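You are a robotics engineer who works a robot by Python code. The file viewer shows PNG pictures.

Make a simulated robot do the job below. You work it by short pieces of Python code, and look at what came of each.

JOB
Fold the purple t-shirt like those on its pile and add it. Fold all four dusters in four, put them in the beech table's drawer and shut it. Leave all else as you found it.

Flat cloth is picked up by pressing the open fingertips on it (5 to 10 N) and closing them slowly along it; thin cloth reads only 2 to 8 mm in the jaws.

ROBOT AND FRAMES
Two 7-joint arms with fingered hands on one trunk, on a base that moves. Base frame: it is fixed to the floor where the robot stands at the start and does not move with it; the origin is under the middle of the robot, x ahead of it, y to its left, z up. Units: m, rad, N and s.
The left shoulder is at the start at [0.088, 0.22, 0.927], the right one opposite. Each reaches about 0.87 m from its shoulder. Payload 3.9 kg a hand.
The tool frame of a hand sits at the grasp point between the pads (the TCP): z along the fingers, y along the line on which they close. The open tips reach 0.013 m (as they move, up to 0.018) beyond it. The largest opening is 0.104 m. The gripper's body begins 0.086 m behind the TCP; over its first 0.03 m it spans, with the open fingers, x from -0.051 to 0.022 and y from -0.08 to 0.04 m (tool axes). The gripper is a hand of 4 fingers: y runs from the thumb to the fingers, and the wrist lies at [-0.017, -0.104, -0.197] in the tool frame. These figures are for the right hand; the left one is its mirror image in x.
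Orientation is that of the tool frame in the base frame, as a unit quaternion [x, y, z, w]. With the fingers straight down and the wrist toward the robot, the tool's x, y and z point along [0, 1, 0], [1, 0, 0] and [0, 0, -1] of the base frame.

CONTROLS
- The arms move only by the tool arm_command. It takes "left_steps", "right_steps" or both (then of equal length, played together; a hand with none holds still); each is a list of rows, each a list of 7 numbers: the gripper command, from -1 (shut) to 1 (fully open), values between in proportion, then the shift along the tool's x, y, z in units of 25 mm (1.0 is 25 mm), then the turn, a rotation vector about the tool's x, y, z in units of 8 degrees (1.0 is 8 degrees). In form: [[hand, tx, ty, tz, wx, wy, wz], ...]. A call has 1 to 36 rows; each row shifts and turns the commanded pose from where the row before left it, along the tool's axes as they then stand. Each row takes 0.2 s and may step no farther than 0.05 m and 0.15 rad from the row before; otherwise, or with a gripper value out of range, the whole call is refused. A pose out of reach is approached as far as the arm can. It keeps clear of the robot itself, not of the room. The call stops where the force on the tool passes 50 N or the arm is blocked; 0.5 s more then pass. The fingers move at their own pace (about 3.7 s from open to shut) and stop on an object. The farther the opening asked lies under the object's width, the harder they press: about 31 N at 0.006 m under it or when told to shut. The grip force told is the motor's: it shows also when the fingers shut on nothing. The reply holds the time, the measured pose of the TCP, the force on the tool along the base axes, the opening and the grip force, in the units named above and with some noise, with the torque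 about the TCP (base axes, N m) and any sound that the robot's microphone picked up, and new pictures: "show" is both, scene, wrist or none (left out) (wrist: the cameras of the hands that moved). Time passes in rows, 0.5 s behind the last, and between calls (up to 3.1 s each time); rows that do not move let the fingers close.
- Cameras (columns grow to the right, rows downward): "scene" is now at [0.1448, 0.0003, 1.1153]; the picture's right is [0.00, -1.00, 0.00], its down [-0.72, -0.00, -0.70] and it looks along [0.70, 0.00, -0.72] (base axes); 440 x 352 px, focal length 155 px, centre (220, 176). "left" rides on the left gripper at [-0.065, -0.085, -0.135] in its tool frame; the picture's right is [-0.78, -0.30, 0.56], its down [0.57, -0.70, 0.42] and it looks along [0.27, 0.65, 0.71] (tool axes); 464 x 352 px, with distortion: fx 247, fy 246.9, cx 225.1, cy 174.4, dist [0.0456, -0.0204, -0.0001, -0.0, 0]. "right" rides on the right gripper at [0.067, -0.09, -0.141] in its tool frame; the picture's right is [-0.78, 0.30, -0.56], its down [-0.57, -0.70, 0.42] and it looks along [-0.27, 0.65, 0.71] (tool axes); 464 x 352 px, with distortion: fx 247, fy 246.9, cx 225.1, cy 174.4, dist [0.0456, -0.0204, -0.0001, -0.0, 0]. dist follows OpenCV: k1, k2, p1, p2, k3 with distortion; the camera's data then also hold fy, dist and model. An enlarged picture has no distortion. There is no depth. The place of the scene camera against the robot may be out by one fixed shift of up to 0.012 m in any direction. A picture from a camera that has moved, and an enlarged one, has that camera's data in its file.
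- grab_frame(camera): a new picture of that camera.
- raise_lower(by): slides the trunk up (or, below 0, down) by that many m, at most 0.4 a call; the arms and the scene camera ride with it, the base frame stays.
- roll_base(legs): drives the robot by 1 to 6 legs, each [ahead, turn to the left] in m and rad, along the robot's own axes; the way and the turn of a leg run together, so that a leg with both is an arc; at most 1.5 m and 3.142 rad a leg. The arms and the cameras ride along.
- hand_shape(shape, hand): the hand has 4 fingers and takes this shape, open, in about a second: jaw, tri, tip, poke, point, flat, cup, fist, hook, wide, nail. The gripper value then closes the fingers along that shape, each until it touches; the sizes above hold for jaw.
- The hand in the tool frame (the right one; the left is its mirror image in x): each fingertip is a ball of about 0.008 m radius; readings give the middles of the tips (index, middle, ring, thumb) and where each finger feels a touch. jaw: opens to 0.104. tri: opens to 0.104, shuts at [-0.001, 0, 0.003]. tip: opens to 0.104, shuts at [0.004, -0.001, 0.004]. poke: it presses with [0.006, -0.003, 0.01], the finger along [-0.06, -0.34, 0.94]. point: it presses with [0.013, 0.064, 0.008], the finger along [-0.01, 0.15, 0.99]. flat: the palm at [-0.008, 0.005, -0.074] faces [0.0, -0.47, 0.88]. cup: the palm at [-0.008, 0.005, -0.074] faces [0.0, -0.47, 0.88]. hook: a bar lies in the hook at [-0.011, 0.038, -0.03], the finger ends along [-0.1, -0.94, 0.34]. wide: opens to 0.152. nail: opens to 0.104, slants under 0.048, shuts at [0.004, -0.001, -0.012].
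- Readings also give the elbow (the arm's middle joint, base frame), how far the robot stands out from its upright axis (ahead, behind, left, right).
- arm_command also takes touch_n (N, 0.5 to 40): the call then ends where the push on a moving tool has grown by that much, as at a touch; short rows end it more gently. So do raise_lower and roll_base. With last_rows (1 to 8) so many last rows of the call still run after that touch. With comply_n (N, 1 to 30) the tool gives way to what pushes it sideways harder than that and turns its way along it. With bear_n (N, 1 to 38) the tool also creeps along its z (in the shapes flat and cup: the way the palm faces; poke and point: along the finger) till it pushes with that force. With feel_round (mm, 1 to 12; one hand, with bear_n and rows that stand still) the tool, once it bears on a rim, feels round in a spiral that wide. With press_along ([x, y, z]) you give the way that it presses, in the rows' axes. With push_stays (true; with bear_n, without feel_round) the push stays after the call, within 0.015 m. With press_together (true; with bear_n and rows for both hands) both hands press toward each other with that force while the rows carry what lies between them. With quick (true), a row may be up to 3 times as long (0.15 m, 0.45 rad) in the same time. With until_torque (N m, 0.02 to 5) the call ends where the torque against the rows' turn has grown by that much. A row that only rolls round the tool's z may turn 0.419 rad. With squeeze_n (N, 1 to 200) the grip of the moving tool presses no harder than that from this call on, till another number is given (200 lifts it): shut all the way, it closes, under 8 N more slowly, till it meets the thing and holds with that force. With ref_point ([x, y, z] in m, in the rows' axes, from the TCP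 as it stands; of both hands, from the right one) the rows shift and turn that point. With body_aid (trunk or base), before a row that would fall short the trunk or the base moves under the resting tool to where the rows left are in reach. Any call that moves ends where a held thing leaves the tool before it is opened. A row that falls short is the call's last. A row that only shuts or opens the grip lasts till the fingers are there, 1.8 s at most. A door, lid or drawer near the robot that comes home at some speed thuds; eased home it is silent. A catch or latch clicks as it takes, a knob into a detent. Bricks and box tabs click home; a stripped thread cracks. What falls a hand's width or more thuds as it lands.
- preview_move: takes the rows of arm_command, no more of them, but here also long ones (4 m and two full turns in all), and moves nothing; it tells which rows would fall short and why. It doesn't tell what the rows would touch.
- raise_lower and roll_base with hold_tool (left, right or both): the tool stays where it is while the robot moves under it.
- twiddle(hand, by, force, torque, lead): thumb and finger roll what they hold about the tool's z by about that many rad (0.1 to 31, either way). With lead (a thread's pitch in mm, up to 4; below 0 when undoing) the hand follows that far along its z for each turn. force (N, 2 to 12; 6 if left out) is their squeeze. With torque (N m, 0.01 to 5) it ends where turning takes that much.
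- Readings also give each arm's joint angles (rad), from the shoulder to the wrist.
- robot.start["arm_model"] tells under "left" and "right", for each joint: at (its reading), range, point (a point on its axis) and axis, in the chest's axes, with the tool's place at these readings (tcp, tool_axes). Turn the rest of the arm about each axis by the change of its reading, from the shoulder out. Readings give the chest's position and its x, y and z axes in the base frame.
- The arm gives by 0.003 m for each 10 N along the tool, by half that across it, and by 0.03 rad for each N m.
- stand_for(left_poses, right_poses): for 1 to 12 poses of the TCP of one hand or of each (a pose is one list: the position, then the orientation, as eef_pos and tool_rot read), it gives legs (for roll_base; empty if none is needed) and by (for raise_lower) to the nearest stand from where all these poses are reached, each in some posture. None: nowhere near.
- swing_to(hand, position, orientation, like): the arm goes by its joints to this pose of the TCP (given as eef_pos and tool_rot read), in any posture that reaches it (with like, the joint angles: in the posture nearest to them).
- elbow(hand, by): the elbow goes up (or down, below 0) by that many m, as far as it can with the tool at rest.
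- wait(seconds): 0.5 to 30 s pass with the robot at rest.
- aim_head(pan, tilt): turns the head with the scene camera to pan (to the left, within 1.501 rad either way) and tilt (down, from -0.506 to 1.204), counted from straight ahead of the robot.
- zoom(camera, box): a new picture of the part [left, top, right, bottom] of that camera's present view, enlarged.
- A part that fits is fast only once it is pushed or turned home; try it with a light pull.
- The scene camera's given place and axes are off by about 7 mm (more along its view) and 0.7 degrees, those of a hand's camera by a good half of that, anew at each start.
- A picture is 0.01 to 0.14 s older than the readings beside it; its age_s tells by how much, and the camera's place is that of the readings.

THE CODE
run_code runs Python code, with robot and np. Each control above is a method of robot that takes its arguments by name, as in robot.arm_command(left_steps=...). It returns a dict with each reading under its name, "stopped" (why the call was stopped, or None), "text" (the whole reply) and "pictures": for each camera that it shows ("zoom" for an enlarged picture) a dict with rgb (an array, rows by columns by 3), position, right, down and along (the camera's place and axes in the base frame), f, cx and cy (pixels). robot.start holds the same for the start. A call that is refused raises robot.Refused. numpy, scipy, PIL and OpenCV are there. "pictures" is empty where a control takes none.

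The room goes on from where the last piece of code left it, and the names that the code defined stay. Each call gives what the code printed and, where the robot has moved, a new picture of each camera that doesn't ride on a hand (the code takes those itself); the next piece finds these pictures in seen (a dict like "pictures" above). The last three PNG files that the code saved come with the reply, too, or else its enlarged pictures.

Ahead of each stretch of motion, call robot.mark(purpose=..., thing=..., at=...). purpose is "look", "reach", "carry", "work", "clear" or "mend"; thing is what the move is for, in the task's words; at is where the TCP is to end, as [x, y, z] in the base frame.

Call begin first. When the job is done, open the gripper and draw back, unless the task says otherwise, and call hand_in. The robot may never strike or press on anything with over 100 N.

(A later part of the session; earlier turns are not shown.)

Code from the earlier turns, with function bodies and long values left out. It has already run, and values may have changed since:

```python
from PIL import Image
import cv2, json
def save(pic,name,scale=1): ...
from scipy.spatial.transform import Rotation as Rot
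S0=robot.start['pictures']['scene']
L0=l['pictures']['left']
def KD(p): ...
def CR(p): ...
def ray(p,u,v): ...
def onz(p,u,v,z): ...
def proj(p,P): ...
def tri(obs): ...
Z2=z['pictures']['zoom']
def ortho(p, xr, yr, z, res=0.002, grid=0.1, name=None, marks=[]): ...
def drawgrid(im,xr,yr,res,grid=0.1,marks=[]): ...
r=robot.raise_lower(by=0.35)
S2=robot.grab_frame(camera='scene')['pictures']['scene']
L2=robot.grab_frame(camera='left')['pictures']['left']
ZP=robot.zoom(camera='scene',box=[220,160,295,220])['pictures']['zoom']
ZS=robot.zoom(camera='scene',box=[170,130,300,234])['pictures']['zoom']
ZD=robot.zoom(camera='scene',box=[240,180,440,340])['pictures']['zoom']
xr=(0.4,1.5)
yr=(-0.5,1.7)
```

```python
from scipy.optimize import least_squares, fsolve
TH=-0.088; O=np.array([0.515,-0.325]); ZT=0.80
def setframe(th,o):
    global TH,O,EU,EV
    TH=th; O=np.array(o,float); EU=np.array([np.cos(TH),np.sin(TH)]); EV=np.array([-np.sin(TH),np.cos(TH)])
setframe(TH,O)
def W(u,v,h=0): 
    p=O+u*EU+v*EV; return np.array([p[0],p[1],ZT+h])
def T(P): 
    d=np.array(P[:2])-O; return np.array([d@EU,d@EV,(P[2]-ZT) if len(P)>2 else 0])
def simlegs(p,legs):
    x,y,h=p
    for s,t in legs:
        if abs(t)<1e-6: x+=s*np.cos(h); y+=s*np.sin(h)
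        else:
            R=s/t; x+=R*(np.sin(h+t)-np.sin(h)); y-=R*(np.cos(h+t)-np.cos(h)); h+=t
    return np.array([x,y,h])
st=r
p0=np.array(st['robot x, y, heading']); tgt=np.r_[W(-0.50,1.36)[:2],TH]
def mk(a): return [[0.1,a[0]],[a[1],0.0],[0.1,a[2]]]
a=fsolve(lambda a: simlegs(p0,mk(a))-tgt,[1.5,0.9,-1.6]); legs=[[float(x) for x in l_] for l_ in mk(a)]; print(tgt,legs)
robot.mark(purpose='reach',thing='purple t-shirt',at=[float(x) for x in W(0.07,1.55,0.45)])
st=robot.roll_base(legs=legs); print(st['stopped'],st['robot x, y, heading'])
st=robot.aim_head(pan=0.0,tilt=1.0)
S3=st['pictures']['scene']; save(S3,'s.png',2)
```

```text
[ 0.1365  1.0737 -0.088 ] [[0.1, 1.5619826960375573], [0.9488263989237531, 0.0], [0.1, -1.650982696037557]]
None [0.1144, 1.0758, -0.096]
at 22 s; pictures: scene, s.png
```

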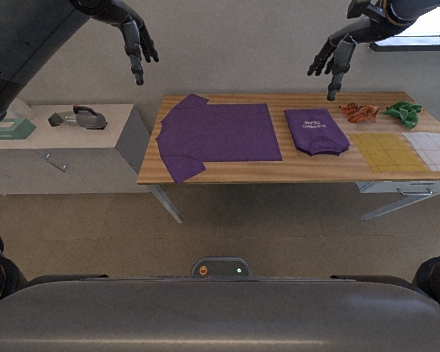

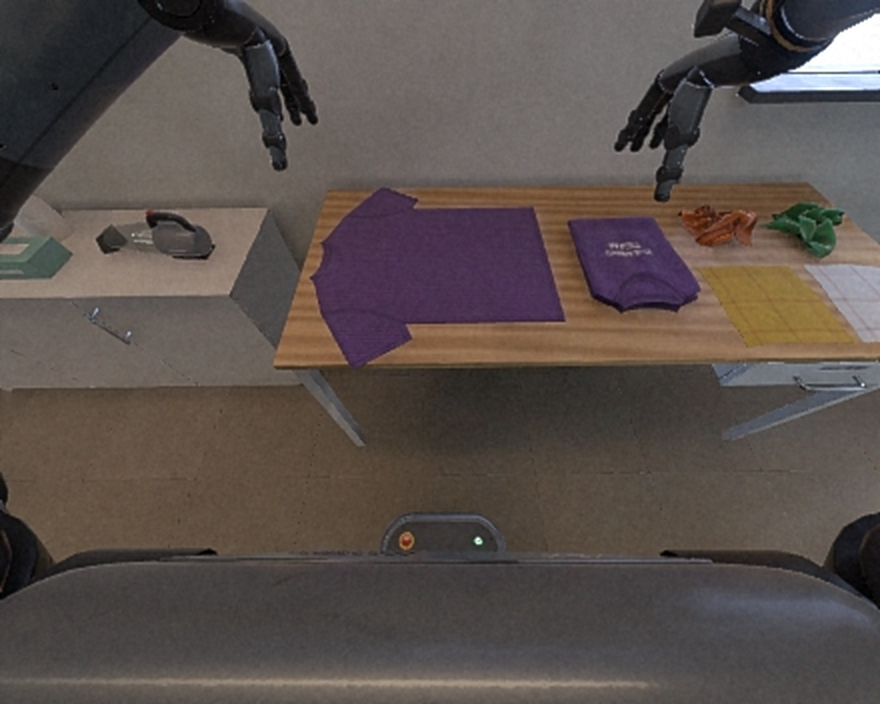

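```python
def orthoT(p,ur,vr,h=0,res=0.001):
    us=np.arange(ur[1],ur[0],-res); vs=np.arange(vr[1],vr[0],-res)
    U,V=np.meshgrid(us,vs,indexing='ij')
    P=np.stack([O[0]+U.ravel()*EU[0]+V.ravel()*EV[0],O[1]+U.ravel()*EU[1]+V.ravel()*EV[1],np.full(U.size,ZT+h)],1)
    uv=proj(p,P).astype(np.float32)-0.5
    return cv2.remap(np.asarray(p['rgb']).astype(np.uint8),uv[:,0].reshape(U.shape),uv[:,1].reshape(U.shape),cv2.INTER_CUBIC)
def zoomT(ur,vr,h=0,cam='scene',base=None):
    p=base or robot.grab_frame(camera=cam)['pictures'][cam]
    uv=proj(p,[W(u,v,h) for u in ur for v in vr])
    Hh,Ww=p['rgb'].shape[:2]
    b=[max(0,uv[:,0].min()-2),max(0,uv[:,1].min()-2),min(Ww,uv[:,0].max()+2),min(Hh,uv[:,1].max()+2)]
    return robot.zoom(camera=cam,box=[int(round(x)) for x in b])['pictures']['zoom']
def gain(im,g): return np.clip(im.astype(float)*g,0,255).astype(np.uint8)
def mapT(ur,vr,h=0,res=0.001,name='o.png',marks=[],p=None,grid=0.05,g=1.2):
    p=p or zoomT(ur,vr,h)
    im=drawgrid(gain(orthoT(p,ur,vr,h,res),g),ur,vr,res,grid,marks)
    Image.fromarray(im).save(name); return p
ZA=mapT((-0.08,0.88),(0.95,1.9),res=0.001,name='o1.png'); save(ZA,'z1.png',2)
ZB=mapT((0.05,0.7),(0.55,1.15),h=0.04,res=0.0008,name='o2.png')
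```

```text
at 22 s; pictures: o1.png, z1.png, o2.png
```

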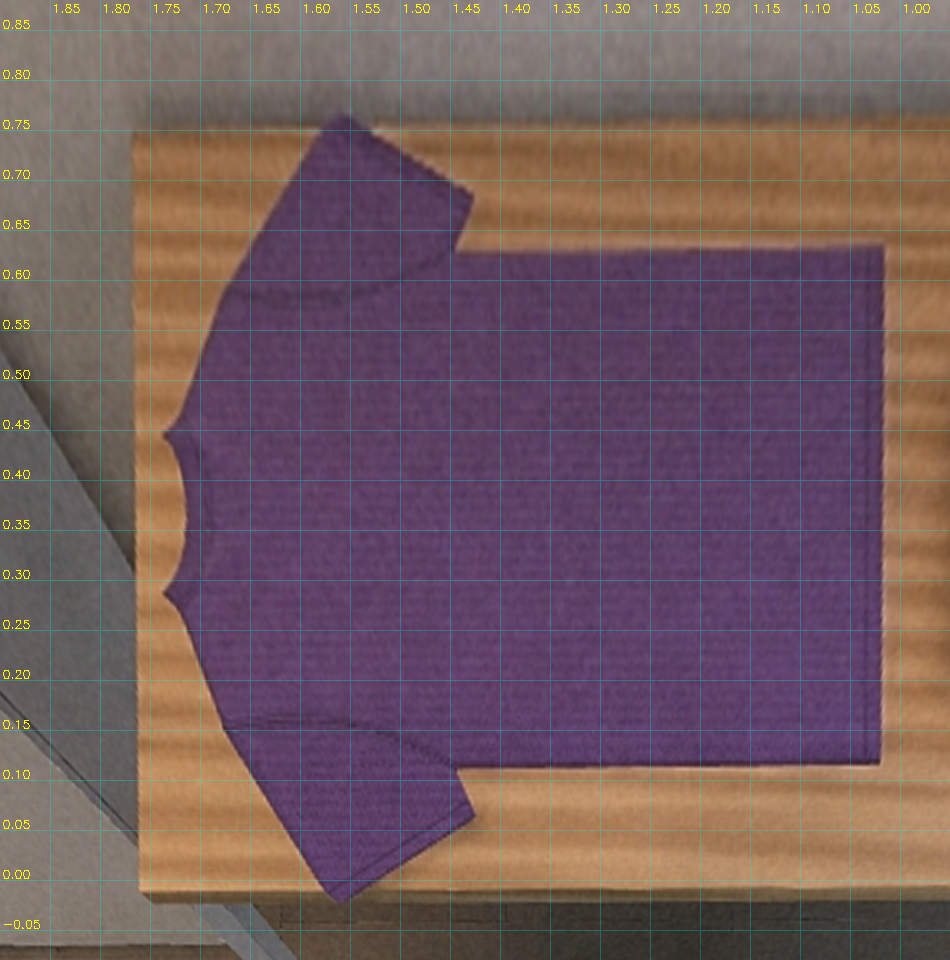

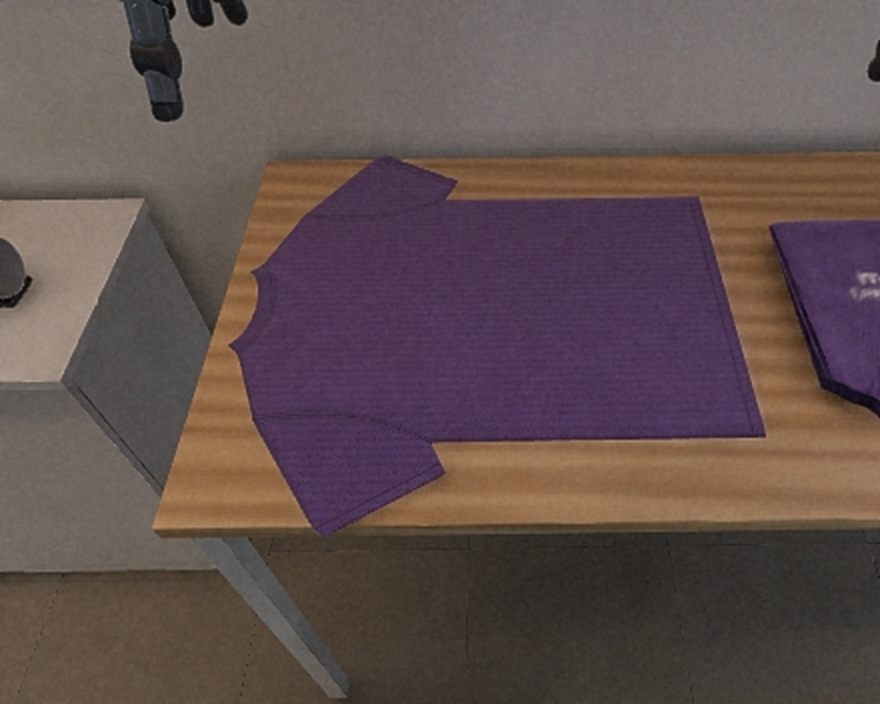

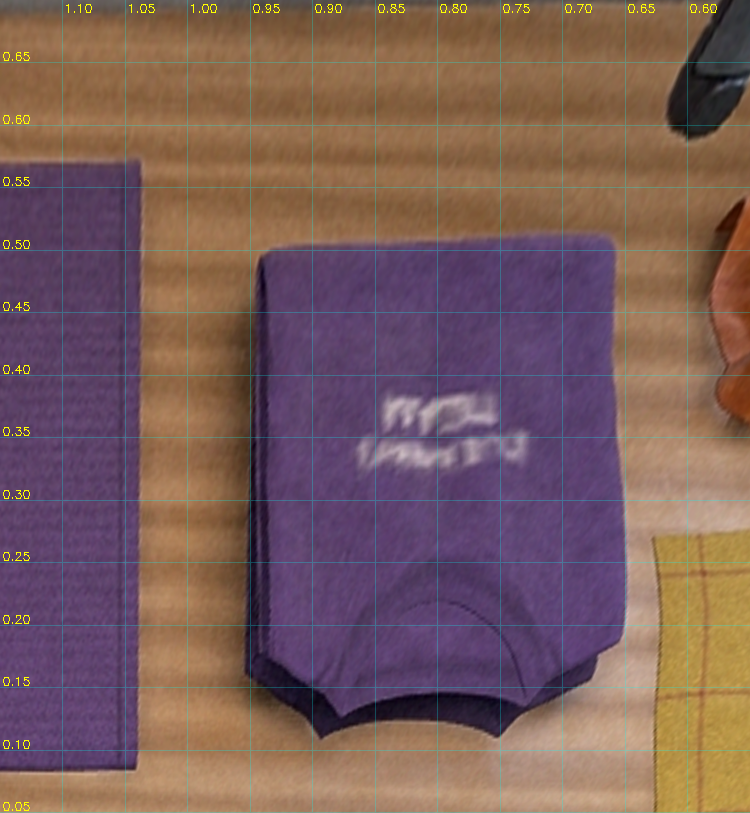

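```python
from scipy.interpolate import PchipInterpolator, CubicSpline
from scipy.spatial.transform import Slerp, RotationSpline
R00=np.array([[0,1,0],[1,0,0],[0,0,-1.]]).T
def RT(yaw,fwd=0,left=0,pitch=0):
    # yaw (deg) about z from table normal; then lean in the table frame: fwd>0 fingers point away (+u); left>0 fingers point to +v; pitch about tool x
    R=Rot.from_euler('z',TH)*Rot.from_euler('x',left,degrees=True)*Rot.from_euler('y',-fwd,degrees=True)*Rot.from_euler('z',yaw,degrees=True)*Rot.from_matrix(R00)*Rot.from_euler('x',pitch,degrees=True)
    return R
G={'left':1.0,'right':1.0}
def gv(w): return float(np.clip(w/0.104*2-1,-1,1))
def cur(h): return np.array(st[h+'_eef_pos'],float),Rot.from_quat(st[h+'_tool_rot'])
def torows(p0,r0,Ps,Rs,Gs):
    rows=[]
    for p,r,g in zip(Ps,Rs,Gs):
        d=r0.inv().apply(p-p0)/0.025; w=(r0.inv()*r).as_rotvec()/np.radians(8)
        rows.append([float(np.clip(g,-1,1))]+[float(x) for x in d]+[float(x) for x in w]); p0,r0=p,r
    return rows
def plan(wps,vmax=0.04,wmax=0.12,n=None,ease=True,start=None):
    # wps: {hand:[(pos,rot,grip|None),...]} the same number for both hands
    D={}
    for h,w in wps.items():
        p0,r0=start[h][:2] if start else cur(h); P=[p0]; R=[r0]; Gs=[start[h][2] if start else G[h]]
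        for x in w:
            P.append(np.array(x[0],float) if x[0] is not None else P[-1]); R.append(x[1] if len(x)>1 and x[1] is not None else R[-1]); Gs.append(x[2] if len(x)>2 and x[2] is not None else Gs[-1])
        D[h]=(np.array(P),Rot.concatenate(R),np.array(Gs))
    m=len(next(iter(D.values()))[0]); seg=np.full(m-1,1e-3)
    for P,R,Gs in D.values():
        seg=np.maximum(seg,np.linalg.norm(np.diff(P,axis=0),axis=1)/vmax); seg=np.maximum(seg,(R[:-1].inv()*R[1:]).magnitude()/wmax); seg=np.maximum(seg,np.abs(np.diff(Gs))/0.15)
    t=np.r_[0,np.cumsum(seg)]
    N=n or max(2,int(np.ceil(t[-1]+(2 if ease else 0))))
    while True:
        w=np.ones(N)
        if ease and N>=4: w[0]=w[-1]=0.35; w[1]=w[-2]=0.75
        s=np.minimum(np.cumsum(w)/w.sum()*t[-1],t[-1]); out={}; ok=True
        for h,(P,R,Gs) in D.items():
            Ps=PchipInterpolator(t,P)(s); Rs=Slerp(t,R)(s); gs=np.interp(s,t,Gs)
            rows=torows(P[0],R[0],Ps,[Rs[i] for i in range(N)],gs); out[h]=rows; a=np.array(rows)
            if np.linalg.norm(a[:,1:4],axis=1).max()*0.025>0.0495 or np.linalg.norm(a[:,4:],axis=1).max()*np.radians(8)>0.148: ok=False
        if ok: return out
        N+=1
def rep(s=None):
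    s=s or st
    for h in ('left','right'):
        print(h,'uvh',T(s[h+'_eef_pos']),'F',s[h+'_wrist_force'],'w',s[h+'_gripper_width'],'gf',s[h+'_grasp_force'],'q',s[h+'_joint angles'])
    print('stopped:',s['stopped'],'| t',s['time_s'],'| chest z',s['chest position'][2], '| base',T(list(s['robot x, y, heading'][:2]))[:2],round(np.degrees(s['robot x, y, heading'][2]-TH),1))
    known=set(s.keys())-set(robot.start.keys())
    for k in known: print('  ',k,':',s[k])
def run(rows,**kw):
    global st
    N=len(next(iter(rows.values())))
    for i in range(0,N,36):
        st=robot.arm_command(**{h+'_steps':r_[i:i+36] for h,r_ in rows.items()},**kw)
        for h,r_ in rows.items(): G[h]=r_[i:i+36][-1][0]
        if st['stopped']: break
    return st
def prev(rows):
    return robot.preview_move(**{h+'_steps':r_[:36] for h,r_ in rows.items()})['text']
def go(wps,vmax=0.04,wmax=0.12,n=None,ease=True,**kw):
    return run(plan(wps,vmax,wmax,n,ease),**kw)
def prevlong(wps):
    rows={}
    for h,w in wps.items():
        p0,r0=cur(h); rows[h]=torows(p0,r0,[x[0] for x in w],[x[1] for x in w],[0]*len(w))
    return prev(rows)
def mark(purpose,thing,at): robot.mark(purpose=purpose,thing=thing,at=[float(x) for x in at])
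rep()
for tl in (0,15,25):
  print(tl,prevlong({'left':[(W(0.022,1.542,0.06),RT(-90,tl)),(W(0.022,1.542,0.01),RT(-90,tl)),(W(-0.17,1.52,0.03),RT(-90,tl)),(W(0.04,1.52,0.17),RT(-90,0)),(W(0.245,1.52,0.03),RT(-90,-20))],
  'right':[(W(0.135,1.063,0.06),RT(90,tl)),(W(0.135,1.063,0.01),RT(90,tl)),(W(-0.055,1.086,0.03),RT(90,tl)),(W(0.04,1.086,0.09),RT(90,0)),(W(0.14,1.086,0.03),RT(90,-20))]}))
```

```text
left uvh [0.0549 1.5413 0.4614] F [0.3, 0.0, -0.2] w 0.1037 gf 0.1 q [1.105, 1.147, -0.543, 2.068, 1.164, -1.696, 0.981]
right uvh [0.0216 1.0914 0.4369] F [0.2, -0.3, 0.1] w 0.1037 gf 0.1 q [1.033, 1.55, -0.553, 1.827, -1.689, 1.393, -2.571]
stopped: None | t 21.8 | chest z 1.2657 | base [-0.5222  1.3602] -0.5
0 left hand would fall short: row 5 (row 5: the arm is stretched; short by 0.132 m and 0.192 rad; no clear posture reaches the last pose from here; it does with the base 0.2 m ahead and 0.0 to the left and the trunk moved by -0.15; with body_aid the robot looks for a place from which the rows are in reach)
right hand would fall short: row 1, 2, 3, 4, 5 (row 1: joint 7 at its end (1 is at the shoulder); short by 0.312 m and 1.257 rad; no clear posture reaches the last pose from here; it does with the base 0.1 m ahead and 0.0 to the left and the trunk moved by -0.15; with body_aid the robot looks for a place from which the rows are in reach)
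left fingertips at the last pose, as now bent (base frame): [[0.875, 1.11, 0.832], [0.896, 1.107, 0.823], [0.92, 1.105, 0.818], [0.897, 1.228, 0.829]]
right fingertips at the last pose, as now bent (base frame): [[0.742, 0.804, 0.832], [0.764, 0.803, 0.823], [0.787, 0.801, 0.818], [0.744, 0.685, 0.829]]
15 left hand would fall short: row 5 (row 5: the arm is stretched; short by 0.133 m and 0.192 rad; no clear posture reaches the last pose from here; it does with the base 0.2 m ahead and 0.0 to the left and the trunk moved by -0.15; with body_aid the robot looks for a place from which the rows are in reach)
right hand would fall short: row 1, 2, 3, 4, 5 (row 1: joint 7 at its end (1 is at the shoulder); short by 0.305 m and 1.239 rad; no clear posture reaches the last pose from here; it does with the base 0.1 m ahead and 0.0 to the left and the trunk moved by -0.15; with body_aid the robot looks for a place from which the rows are in reach)
left fingertips at the last pose, as now bent (base frame): [[0.875, 1.11, 0.832], [0.896, 1.107, 0.823], [0.92, 1.105, 0.818], [0.897, 1.228, 0.829]]
right fingertips at the last pose, as now bent (base frame): [[0.742, 0.804, 0.832], [0.764, 0.803, 0.823], [0.788, 0.801, 0.818], [0.744, 0.685, 0.829]]
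25 left hand would fall short: row 5 (row 5: the arm is stretched; short by 0.132 m and 0.192 rad; no clear posture reaches the last pose from here; it does with the base 0.2 m ahead and 0.0 to the left and the trunk moved by -0.15; with body_aid the robot looks for a place from which the rows are in reach)
right hand would fall short: row 1, 2, 3, 4, 5 (row 1: joint 7 at its end (1 is at the shoulder); short by 0.287 m and 1.222 rad; no clear posture reaches the last pose from here; it does with the base 0.1 m ahead and 0.0 to the left and the trunk moved by -0.15; with body_aid the robot looks for a place from which the rows are in reach)
left fingertips at the last pose, as now bent (base frame): [[0.875, 1.11, 0.832], [0.896, 1.107, 0.823], [0.92, 1.105, 0.818], [0.897, 1.228, 0.829]]
right fingertips at the last pose, as now bent (base frame): [[0.743, 0.804, 0.832], [0.764, 0.803, 0.823], [0.788, 0.801, 0.818], [0.744, 0.685, 0.829]]
at 22 s; pictures: scene
```

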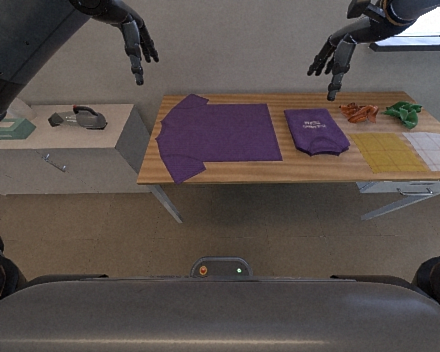

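```python
AM=robot.start['arm_model']
def _rot(a,t):
    K=np.array([[0,-a[2],a[1]],[a[2],0,-a[0]],[-a[1],a[0],0]]); return np.eye(3)+np.sin(t)*K+(1-np.cos(t))*K@K
MD={}
for h in AM:
    m=AM[h]; ax=np.array(m['axis']); ax/=np.linalg.norm(ax,axis=1)[:,None]
    Rt=np.array(m['tool_axes']).T; U_,_,V_=np.linalg.svd(Rt)
    MD[h]=dict(at=np.array(m['at']),rng=np.array(m['range']),pt=np.array(m['point']),ax=ax,tcp=np.array(m['tcp']),Rt=U_@V_)
def fk(h,q):
    m=MD[h]; R=np.eye(3); t=np.zeros(3); pts=[]; axs=[]
    for i in range(7):
        pts.append(R@m['pt'][i]+t); axs.append(R@m['ax'][i])
        Ri=_rot(m['ax'][i],q[i]-m['at'][i]); t=t+R@(m['pt'][i]-Ri@m['pt'][i]); R=R@Ri
    return R@m['tcp']+t,R@m['Rt'],np.array(pts),np.array(axs)
def tochest(stand,P,R):
    # stand=(u,v,yaw deg,chest z)
    c=W(stand[0],stand[1]); c[2]=stand[3]; Rc=Rot.from_euler('z',TH+np.radians(stand[2]))
    return Rc.inv().apply(P-c),(Rc.inv()*R).as_matrix()
def ik(h,p,R,q0,it=60,wn=0.15):
    m=MD[h]; q=np.array(q0,float); lo,hi=m['rng'][:,0],m['rng'][:,1]; mid=(lo+hi)/2; half=(hi-lo)/2
    for k in range(it):
        pp,RR,pts,axs=fk(h,q); e=np.r_[p-pp,0.25*Rot.from_matrix(R@RR.T).as_rotvec()]
        J=np.vstack([np.cross(axs,pp-pts).T,0.25*axs.T]); Ji=J.T@np.linalg.inv(J@J.T+1e-4*np.eye(6))
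        x=(q-mid)/half; dq=Ji@e+(np.eye(7)-Ji@J)@(-wn*x**5*(k<it-8))
        dq*=min(1,0.3/(np.abs(dq).max()+1e-9)); q=np.clip(q+dq,lo+0.01,hi-0.01)
    pp,RR,pts,axs=fk(h,q); err=np.linalg.norm(np.r_[p-pp,0.25*Rot.from_matrix(R@RR.T).as_rotvec()])
    return q,err,pts
QN=[0.6,0.8,-0.5,1.6,1.2,-1.3,0.8]
def check(stand,h,poses,q0=QN,show=True):
    q=np.array(q0); res=[]
    for P,R in poses:
        p,Rm=tochest(stand,P,R); q,err,pts=ik(h,p,Rm,q); m=MD[h]
        mg=np.minimum(q-m['rng'][:,0],m['rng'][:,1]-q)
        if show: print('  ',h[0],T(P).round(2),'err %.3f'%err,'q',q.round(2),'margin %.2f j%d'%(mg.min(),mg.argmin()+1),'elbow',pts[3].round(2))
        res.append((q.copy(),err,mg.min()))
    return res
for h in ('left','right'):
    print(fk(h,robot.start['left_joint angles'])[:2])
seqL=[(W(0.022,1.542,0.01),RT(-90,15)),(W(-0.16,1.52,0.03),RT(-90,15)),(W(0.04,1.52,0.17),RT(-90,0)),(W(0.245,1.52,0.03),RT(-90,0))]
seqR=[(W(0.135,1.063,0.01),RT(90,15)),(W(-0.055,1.086,0.03),RT(90,15)),(W(0.04,1.086,0.09),RT(90,0)),(W(0.14,1.086,0.03),RT(90,0))]
for stand in [(-0.52,1.36,0,1.15),(-0.42,1.36,0,1.15),(-0.42,1.36,0,1.266),(-0.36,1.36,0,1.266)]:
    print(stand); check(stand,'left',seqL); check(stand,'right',seqR)
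```

```text
(array([ 0.5755,  0.1864, -0.0041]), array([[ 0.0047,  1.    ,  0.0074],
       [ 1.    , -0.0047, -0.0027],
       [-0.0027,  0.0074, -1.    ]]))
(array([ 0.5755, -0.1863, -0.0042]), array([[-0.0047,  1.    ,  0.0073],
       [ 1.    ,  0.0047,  0.0026],
       [ 0.0025,  0.0073, -1.    ]]))
(-0.52, 1.36, 0, 1.15)
   l [0.02 1.54 0.01] err 0.000 q [ 0.42  1.02 -0.57  1.93  1.45 -1.05 -1.02] margin 0.58 j4 elbow [ 0.2   0.45 -0.13]
   l [-0.16  1.52  0.03] err 0.040 q [-0.2   1.26 -0.3   2.5   1.22 -0.92 -0.77] margin 0.01 j4 elbow [ 0.06  0.5  -0.1 ]
   l [0.04 1.52 0.17] err 0.000 q [ 0.91  1.07 -0.63  1.76  1.86 -1.39 -0.79] margin 0.61 j6 elbow [ 0.27  0.43 -0.05]
   l [0.24 1.52 0.03] err 0.062 q [ 1.2   0.43 -0.72  0.56  1.59 -1.4  -1.39] margin 0.53 j4 elbow [ 0.37  0.26 -0.06]
   r [0.14 1.06 0.01] err 0.000 q [ 0.71  0.85 -0.5   1.22  1.62 -1.28 -1.49] margin 0.72 j6 elbow [ 0.27 -0.41 -0.12]
   r [-0.05  1.09  0.03] err 0.000 q [ 0.    1.25 -0.18  2.13  1.67 -1.06 -1.2 ] margin 0.39 j4 elbow [ 0.1  -0.5  -0.09]
   r [0.04 1.09 0.09] err 0.000 q [ 0.69  1.14 -0.55  1.61  1.87 -1.42 -1.11] margin 0.59 j6 elbow [ 0.23 -0.46 -0.07]
   r [0.14 1.09 0.03] err 0.000 q [ 1.01  0.74 -0.7   0.85  1.74 -1.48 -1.43] margin 0.53 j6 elbow [ 0.33 -0.36 -0.08]
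(-0.42, 1.36, 0, 1.15)
   l [0.02 1.54 0.01] err 0.000 q [ 0.09  1.18 -0.43  2.29  1.37 -0.96 -0.91] margin 0.23 j4 elbow [ 0.12  0.48 -0.12]
   l [-0.16  1.52  0.03] err 0.226 q [-0.97  0.85  0.01  2.5   0.99 -1.15 -1.09] margin 0.01 j4 elbow [-0.13  0.41 -0.1 ]
   l [0.04 1.52 0.17] err 0.000 q [ 0.58  1.21 -0.37  2.18  1.86 -1.36 -0.63] margin 0.34 j4 elbow [ 0.21  0.48 -0.06]
   l [0.24 1.52 0.03] err 0.000 q [ 1.02  0.63 -0.74  1.01  1.67 -1.37 -1.21] margin 0.64 j6 elbow [ 0.34  0.33 -0.09]
   r [0.14 1.06 0.01] err 0.000 q [ 0.34  1.07 -0.36  1.73  1.65 -1.19 -1.33] margin 0.78 j4 elbow [ 0.17 -0.47 -0.13]
   r [-0.05  1.09  0.03] err 0.000 q [-0.53  1.23  0.19  2.42  1.63 -1.04 -1.22] margin 0.10 j4 elbow [-0.   -0.49 -0.08]
   r [0.04 1.09 0.09] err 0.000 q [ 0.27  1.32 -0.25  2.02  1.91 -1.33 -1.03] margin 0.49 j4 elbow [ 0.14 -0.5  -0.06]
   r [0.14 1.09 0.03] err 0.000 q [ 0.63  1.06 -0.58  1.55  1.8  -1.36 -1.19] margin 0.65 j6 elbow [ 0.23 -0.45 -0.1 ]
(-0.42, 1.36, 0, 1.266)
   l [0.02 1.54 0.01] err 0.000 q [ 0.12  1.06 -0.69  2.04  1.26 -0.78 -1.06] margin 0.47 j4 elbow [ 0.12  0.46 -0.15]
   l [-0.16  1.52  0.03] err 0.000 q [-0.28  1.42 -0.87  2.5   0.58 -0.44 -0.57] margin 0.01 j4 elbow [ 0.04  0.51 -0.06]
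   l [0.04 1.52 0.17] err 0.000 q [ 0.58  1.26 -0.71  2.13  1.75 -1.08 -0.78] margin 0.38 j4 elbow [ 0.2   0.48 -0.06]
   l [0.24 1.52 0.03] err 0.002 q [ 1.09  0.31 -0.68  0.36  1.58 -1.28 -1.61] margin 0.33 j4 elbow [ 0.36  0.24 -0.1 ]
   r [0.14 1.06 0.01] err 0.000 q [ 0.33  0.89 -0.47  1.49  1.56 -1.08 -1.54] margin 0.92 j6 elbow [ 0.18 -0.43 -0.17]
   r [-0.05  1.09  0.03] err 0.000 q [-0.34  1.26 -0.28  2.2   1.52 -0.77 -1.35] margin 0.31 j4 elbow [ 0.03 -0.5  -0.1 ]
   r [0.04 1.09 0.09] err 0.000 q [ 0.23  1.17 -0.44  1.89  1.73 -1.21 -1.17] margin 0.63 j4 elbow [ 0.15 -0.48 -0.11]
   r [0.14 1.09 0.03] err 0.000 q [ 0.57  0.86 -0.62  1.31  1.66 -1.28 -1.38] margin 0.72 j6 elbow [ 0.24 -0.41 -0.15]
(-0.36, 1.36, 0, 1.266)
   l [0.02 1.54 0.01] err 0.000 q [-0.04  1.17 -0.7   2.21  1.15 -0.68 -0.99] margin 0.30 j4 elbow [ 0.08  0.48 -0.13]
   l [-0.16  1.52  0.03] err 0.000 q [-0.35  1.53 -1.05  2.5   0.02 -0.28 -0.16] margin 0.01 j4 elbow [ 0.03  0.51 -0.03]
   l [0.04 1.52 0.17] err 0.000 q [ 0.68  1.52 -0.92  2.36  1.83 -0.84 -0.76] margin 0.16 j4 elbow [0.17 0.5  0.  ]
   l [0.24 1.52 0.03] err 0.000 q [ 0.8   0.68 -0.86  1.17  1.67 -1.15 -1.24] margin 0.86 j6 elbow [ 0.3   0.36 -0.14]
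   r [0.14 1.06 0.01] err 0.000 q [ 0.12  1.   -0.42  1.73  1.56 -1.01 -1.48] margin 0.78 j4 elbow [ 0.13 -0.46 -0.16]
   r [-0.05  1.09  0.03] err 0.000 q [-0.59  1.42 -0.21  2.33  1.55 -0.58 -1.39] margin 0.18 j4 elbow [ 0.01 -0.51 -0.04]
   r [0.04 1.09 0.09] err 0.000 q [-0.    1.29 -0.33  2.09  1.75 -1.11 -1.16] margin 0.42 j4 elbow [ 0.1  -0.5  -0.09]
   r [0.14 1.09 0.03] err 0.000 q [ 0.37  1.   -0.57  1.6   1.67 -1.21 -1.29] margin 0.80 j6 elbow [ 0.18 -0.45 -0.15]
at 22 s; pictures: none, as the robot has not moved
```

```python
mark('reach','purple t-shirt',W(0.135,1.063,0.08))
st=robot.roll_base(legs=[[0.115,0.008]]); rep()
st=robot.hand_shape(shape='tip',hand='right'); st=robot.hand_shape(shape='tip',hand='left')
print(st['left_fingertips'],st['right_fingertips'])
def stand(): 
    b=st['robot x, y, heading']; t=T(list(b[:2])); return (t[0],t[1],np.degrees(b[2]-TH),st['chest position'][2])
P,R=W(0.135,1.063,0.09),RT(90,0)
q=check(stand(),'right',[(P,R)])[0][0]
try:
    st=robot.swing_to(hand='right',position=[float(x) for x in P],orientation=[float(x) for x in R.as_quat()],like=[float(x) for x in q]); rep()
except robot.Refused as e: print('refused',e)
```

```text
left uvh [0.1718 1.5435 0.4618] F [0.1, 0.2, -0.2] w 0.1037 gf 0.1 q [1.105, 1.147, -0.543, 2.068, 1.164, -1.698, 0.981]
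right uvh [0.1418 1.0936 0.4371] F [0.1, 0.0, 0.4] w 0.1037 gf 0.0 q [1.033, 1.55, -0.553, 1.826, -1.689, 1.393, -2.571]
stopped: None | t 23.6 | chest z 1.266 | base [-0.4052  1.3573] 0.1
[[-0.0117, 0.0579, 0.0027], [0.0113, -0.0022, -0.0436], [0.0299, -0.0062, -0.0501], [0.0005, -0.0598, 0.001]] [[0.0118, 0.0583, 0.003], [-0.0105, -0.0042, -0.0457], [-0.0297, -0.0067, -0.0527], [0.0, -0.0594, 0.0013]]
   r [0.14 1.06 0.09] err 0.000 q [ 0.49  1.01 -0.52  1.52  1.72 -1.35 -1.28] margin 0.66 j6 elbow [ 0.21 -0.45 -0.13]
left uvh [0.1723 1.5433 0.4615] F [0.1, 0.0, -0.3] w 0.0982 gf 0.0 q [1.105, 1.147, -0.543, 2.068, 1.162, -1.696, 0.981]
right uvh [0.1354 1.063  0.0897] F [0.4, -0.4, -0.1] w 0.0982 gf 0.1 q [0.503, 1.019, -0.538, 1.517, 1.74, -1.333, -1.29]
stopped: None | t 30.3 | chest z 1.2658 | base [-0.4053  1.3573] 0.1
at 30 s; pictures: scene
```

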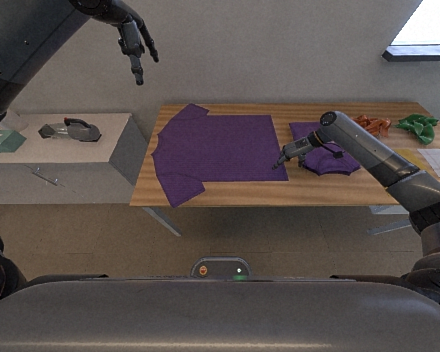

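```python
def tips(h,s=None):
    s=s or st; p=np.array(s[h+'_eef_pos']); R=Rot.from_quat(s[h+'_tool_rot']); return p+R.apply(np.array(s[h+'_fingertips']))
def overlay(p,pts,name,scale=2,g=1.3,rad=0.008):
    im=cv2.resize(gain(np.asarray(p['rgb']),g),None,fx=scale,fy=scale,interpolation=cv2.INTER_CUBIC)
    for P in pts:
        uv=proj(p,P)[0]*scale; d=(np.array(P)-p['position'])@np.array(p['along'])
        if abs(uv).max()<5000: cv2.circle(im,(int(round(uv[0])),int(round(uv[1]))),max(2,int(round(rad*p['f']*scale/d))),(0,255,0),1)
    if name: Image.fromarray(im).save(name)
    return im
def zoomP(P,half=0.08,cam='scene',base=None):
    p=base or robot.grab_frame(camera=cam)['pictures'][cam]; uv=proj(p,P)[0]; d=(np.array(P)-p['position'])@np.array(p['along']); r_=half*p['f']/d
    Hh,Ww=p['rgb'].shape[:2]
    return robot.zoom(camera=cam,box=[int(max(0,uv[0]-r_*1.25)),int(max(0,uv[1]-r_)),int(min(Ww,uv[0]+r_*1.25)),int(min(Hh,uv[1]+r_))])['pictures']['zoom']
ZA=mapT((-0.08,0.88),(0.95,1.9),res=0.001,name='o1.png')
Zr=zoomP(cur('right')[0],0.11); overlay(Zr,tips('right')[[0,3]],'z1.png')
Rr=robot.grab_frame(camera='right')['pictures']['right']; overlay(Rr,list(tips('right')[[0,3]])+[W(0.117,1.02),W(0.635,1.017)],'z2.png')
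```

```text
at 30 s; pictures: o1.png, z1.png, z2.png
```

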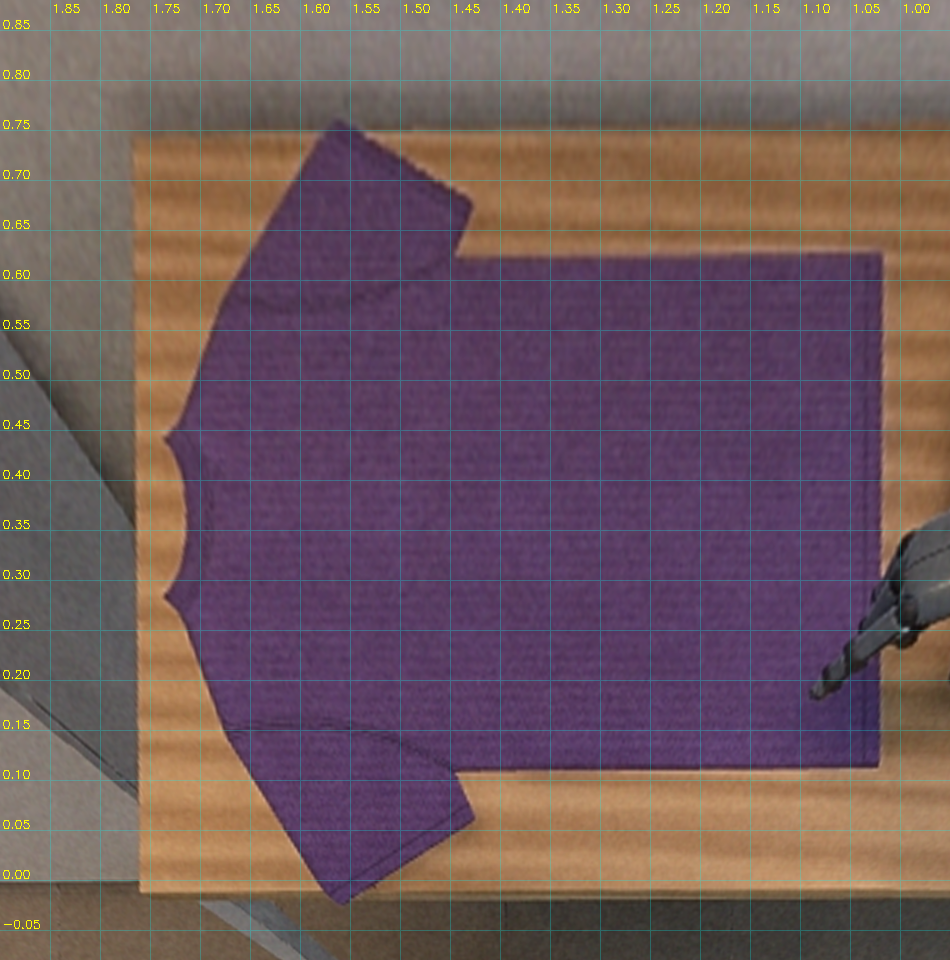

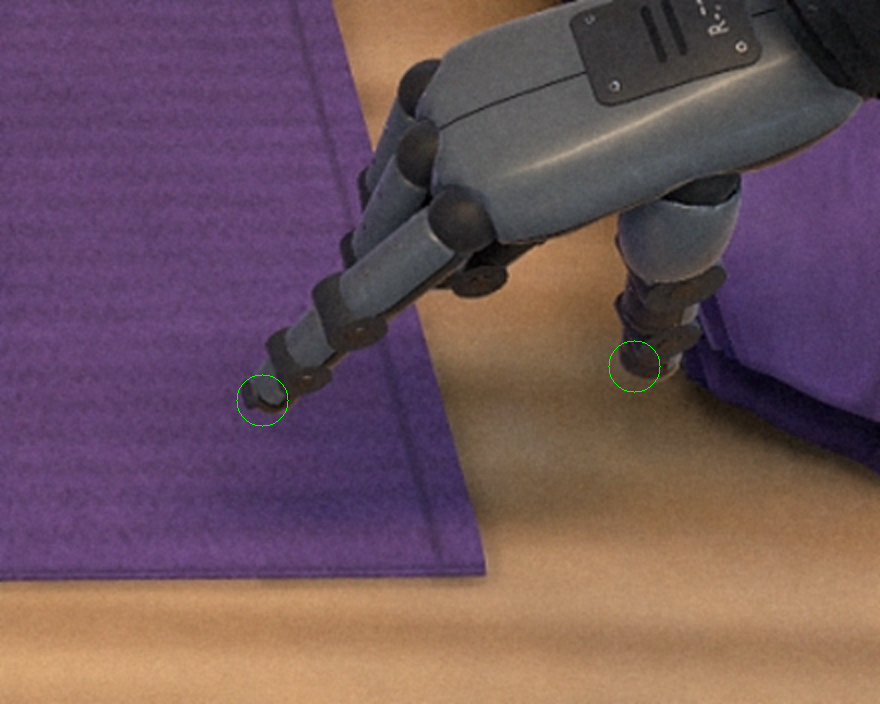

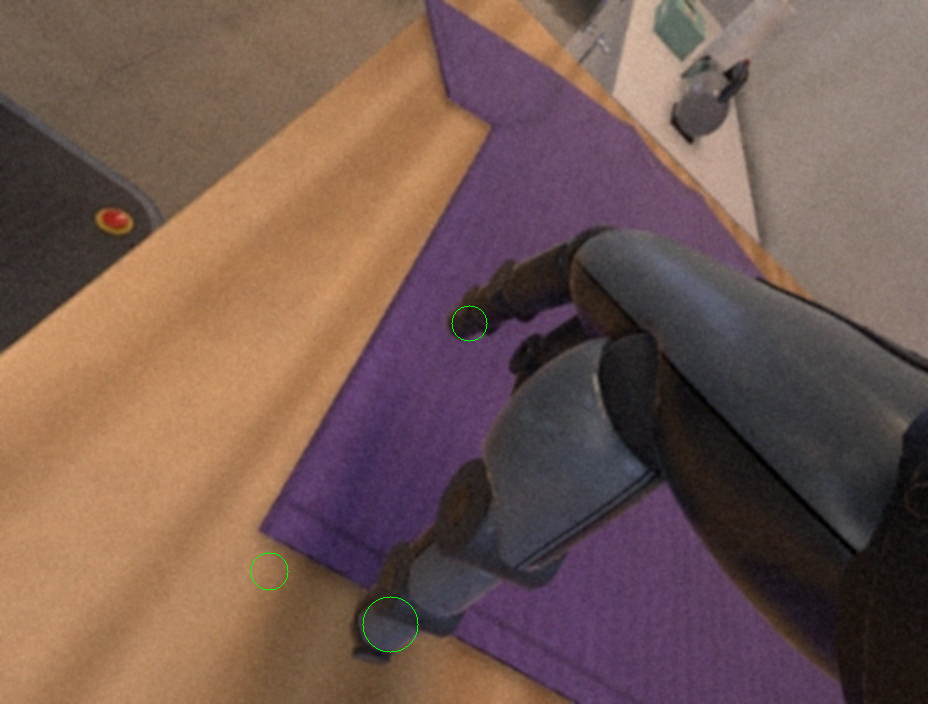

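```python
X,e=tri([(Rr,260/2,531/2),(Zr,485/2,575/2)]); print(T(X),e)
print(T(onz(Rr,130,265.5,ZT)),T(onz(Zr,485/2,575/2,ZT)))
mark('reach','purple t-shirt',W(0.022,1.543,0.04))
rows=plan({'left':[(W(0.05,1.543,0.16),RT(-80),gv(0.065)),(W(0.02,1.543,0.04),RT(-90),gv(0.055))],
           'right':[(W(0.135,1.068,0.06),RT(90),gv(0.065)),(W(0.135,1.070,0.04),RT(90),gv(0.055))]})
print(len(rows['left']),prev(rows))
```

```text
[0.1041 1.0289 0.0122] [0.0009, 0.0009]
[0.1054 1.0316 0.    ] [0.1122 1.0228 0.    ]
17 every row is in reach
left fingertips at the last pose, as now bent (base frame): [[0.653, 1.154, 0.837], [0.682, 1.214, 0.886], [0.701, 1.215, 0.894], [0.675, 1.271, 0.839]]
right fingertips at the last pose, as now bent (base frame): [[0.736, 0.788, 0.837], [0.754, 0.724, 0.886], [0.773, 0.719, 0.893], [0.738, 0.669, 0.839]]
at 30 s; pictures: scene
```

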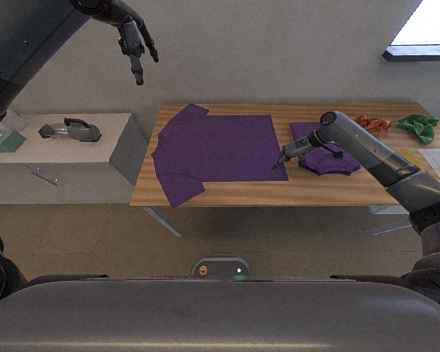

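```python
run(rows,show='wrist'); rep(); print(st['left_fingertips'],st['right_fingertips'])
La,Ra=st['pictures']['left'],st['pictures']['right']
def drop(P,h=0.01): return np.array([P[0],P[1],ZT+h])
overlay(La,[drop(x) for x in tips('left')[[0,3]]],'z1.png'); overlay(Ra,[drop(x) for x in tips('right')[[0,3]]],'z2.png')
Zl=zoomP(cur('left')[0],0.11); overlay(Zl,list(tips('left')[[0,3]])+[drop(x) for x in tips('left')[[0,3]]],'z3.png')
```

```text
left uvh [0.02   1.5433 0.0395] F [0.0, 0.0, 0.2] w 0.0506 gf 0.0 q [0.206, 1.049, -0.618, 2.016, 1.478, -1.066, -0.979]
right uvh [0.1345 1.0699 0.0395] F [0.4, -0.1, 0.5] w 0.0538 gf 0.1 q [0.501, 0.93, -0.586, 1.412, 1.688, -1.292, -1.358]
stopped: None | t 34.2 | chest z 1.2658 | base [-0.4053  1.3573] 0.1
   left joints allow a turn about the tool's z of : [3.491, -2.967]
   right joints allow a turn about the tool's z of : [4.712, -2.094]
[[-0.0098, 0.0319, 0.0047], [0.0104, -0.0032, -0.0458], [0.0298, -0.0065, -0.0547], [0.0002, -0.0339, 0.003]] [[0.0101, 0.0343, 0.0042], [-0.0108, -0.0031, -0.0457], [-0.0295, -0.0061, -0.054], [0.0006, -0.0361, 0.003]]
at 34 s; pictures: scene, z1.png, z2.png, z3.png
```

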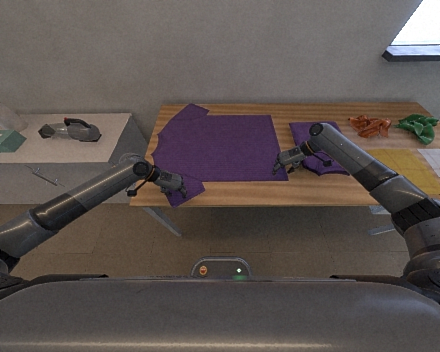

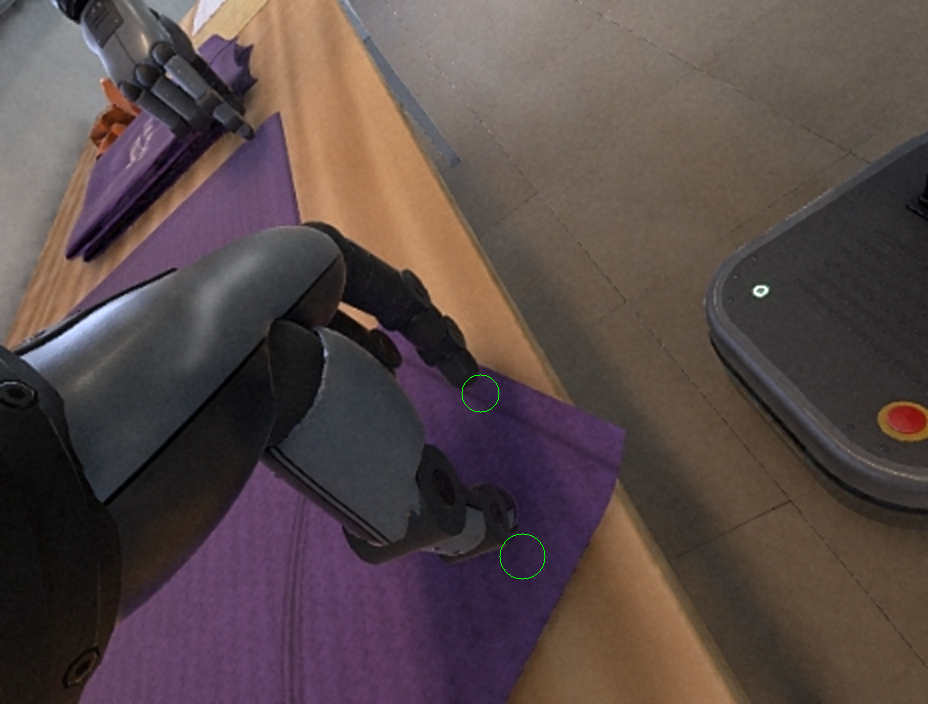

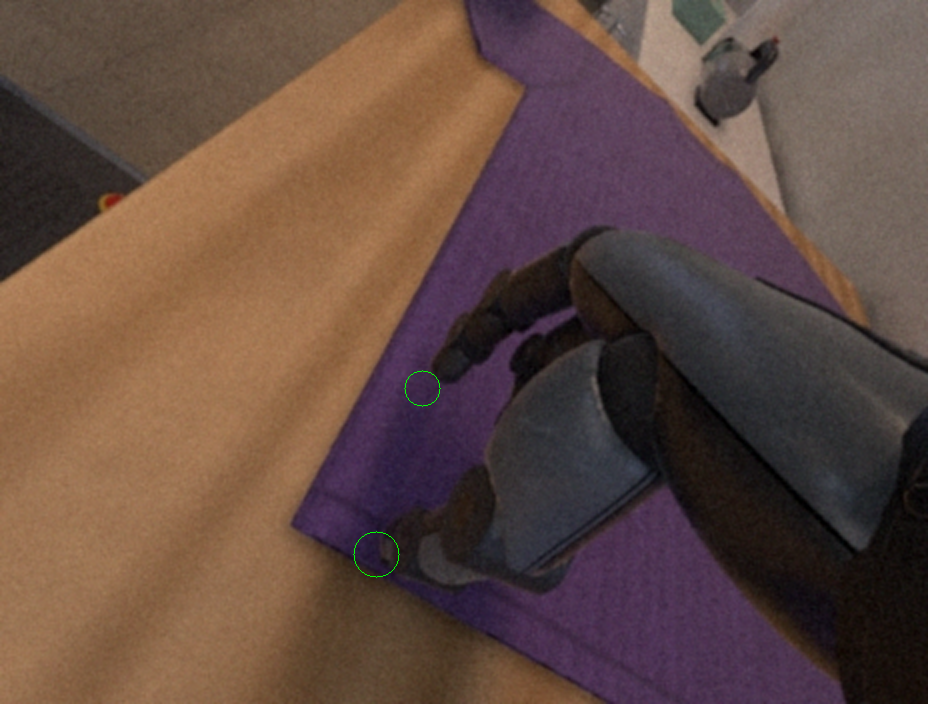

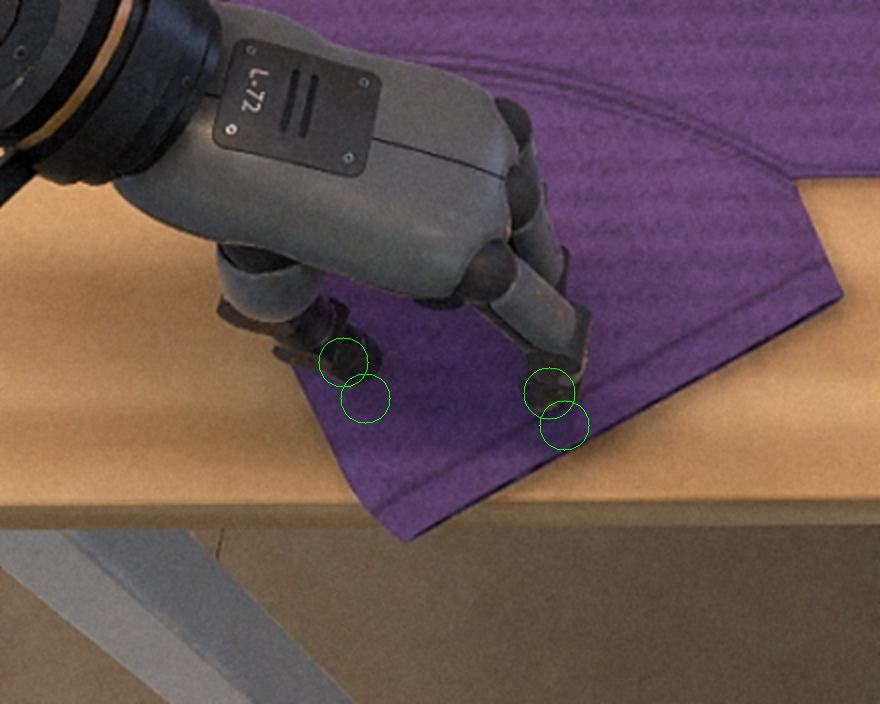

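```python
mark('reach','purple t-shirt',W(0.024,1.545,0.018))
go({'left':[(W(0.024,1.545,0.03),RT(-90)),(W(0.024,1.545,0.005),)],'right':[(W(0.134,1.075,0.03),RT(90)),(W(0.134,1.075,0.005),)]},vmax=0.004,ease=False,touch_n=2.5)
print(st['text'])
```

```text
time_s: 36.3
left_eef_pos: [0.6747, 1.2115, 0.8182]
left_tool_rot: [0.999, -0.043, 0.002, 0.001]
left_wrist_force: [0.3, 0.0, 1.4]
left_ft_torque: [-0.01, 0.0, 0.0]
left_gripper_width: 0.0557
left_grasp_force: 0.1
left_shape: tip
left_fingertips: [[-0.0107, 0.0339, 0.0036], [0.0104, -0.0032, -0.0458], [0.0298, -0.0065, -0.0547], [0.0001, -0.0365, 0.004]]
left_joint angles: [0.208, 1.012, -0.646, 1.957, 1.456, -1.044, -1.021]
left_elbow: [0.417, 1.5049, 1.107]
right_eef_pos: [0.7432, 0.7337, 0.8184]
right_tool_rot: [0.044, 0.999, 0.0, 0.002]
right_wrist_force: [0.5, -0.2, 0.4]
right_ft_torque: [0.02, 0.05, 0.02]
right_gripper_width: 0.0554
right_grasp_force: 0.1
right_shape: tip
right_fingertips: [[0.0101, 0.0343, 0.0042], [-0.0108, -0.0031, -0.0457], [-0.0295, -0.0061, -0.054], [0.0006, -0.0361, 0.003]]
right_joint angles: [0.494, 0.892, -0.602, 1.374, 1.662, -1.26, -1.388]
right_elbow: [0.4109, 0.621, 1.1129]
left joints allow a turn about the tool's z of: [3.491, -2.618]
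right joints allow a turn about the tool's z of: [4.712, -2.094]
trunk travel left (down, up): [-0.719, 0.221]
robot x, y, heading: [0.2306, 1.0627, -0.087]
stands out: [0.6, 0.24, 0.54, 0.5]
chest position: [0.2315, 1.0642, 1.2656]
chest axes: [[0.9959, -0.0908, 0.0002], [0.0908, 0.9959, 0.0], [-0.0002, 0.0, 1.0]]
head pan, tilt: [0.0, 1.0]
stopped in row 8 (left hand): the force on the tool changed by as much as was asked; the commanded pose now lies on the row's line, as far along as the tool got
at 36 s; pictures: scene
```

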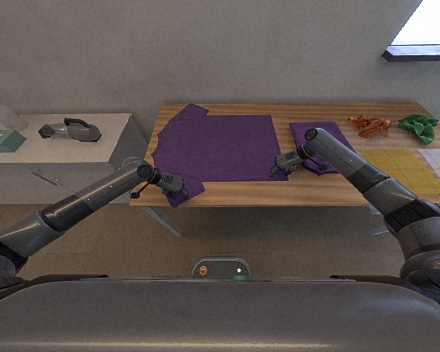

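```python
def pinchrows(w0,keep=1.0,npress=4,step=0.0045):
    rows=[[gv(w0),0,0,0,0,0,0] for _ in range(npress)]
    n=int(np.ceil(w0/step)); ws=np.linspace(w0,0,n+1)
    for a,b in zip(ws[:-1],ws[1:]):
        d=max(a,0.004)-max(b,0.004)
        rows.append([gv(b),0,float(keep*d/2/0.025),0,0,0,0])
    rows+= [[-1,0,0,0,0,0,0] for _ in range(2)]
    return rows
mark('work','purple t-shirt',W(0.024,1.52,0.016))
run({'left':pinchrows(0.055),'right':pinchrows(0.055)},bear_n=7,show='wrist'); rep(); print(st['left_fingertips'],st['right_fingertips'])
La,Ra=st['pictures']['left'],st['pictures']['right']
a=overlay(La,[],None); b=overlay(Ra,[],None); Image.fromarray(np.hstack([a,b])).save('z1.png')
a=overlay(zoomP(cur('left')[0],0.11),[],None); b=overlay(zoomP(cur('right')[0],0.11),[],None); Image.fromarray(np.hstack([a,b])).save('z2.png')
```

```text
left uvh [0.0245 1.52   0.0103] F [0.0, 1.8, 7.1] w 0.0112 gf 31.2 q [0.23, 0.956, -0.695, 1.951, 1.381, -1.028, -0.967]
right uvh [0.1339 1.0999 0.0085] F [0.9, -0.8, 1.5] w 0.0099 gf 31.4 q [0.494, 0.853, -0.627, 1.389, 1.623, -1.227, -1.347]
stopped: None | t 41.4 | chest z 1.2657 | base [-0.4053  1.3573] 0.1
   right_mean force : [0.59, -0.64, 1.03]
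   right joints allow a turn about the tool's z of : [4.538, -2.094]
   left joints allow a turn about the tool's z of : [3.665, -2.443]
   left_mean force : [0.03, 1.7, 7.05]
[[-0.0056, -0.0105, -0.0062], [0.0114, -0.0013, -0.0562], [0.03, -0.0046, -0.0633], [0.0025, 0.0087, -0.0066]] [[0.0065, -0.0138, -0.0076], [-0.011, 0.0006, -0.0548], [-0.0293, -0.0047, -0.0638], [-0.0038, 0.012, -0.0068]]
at 41 s; pictures: scene, z1.png, z2.png
```

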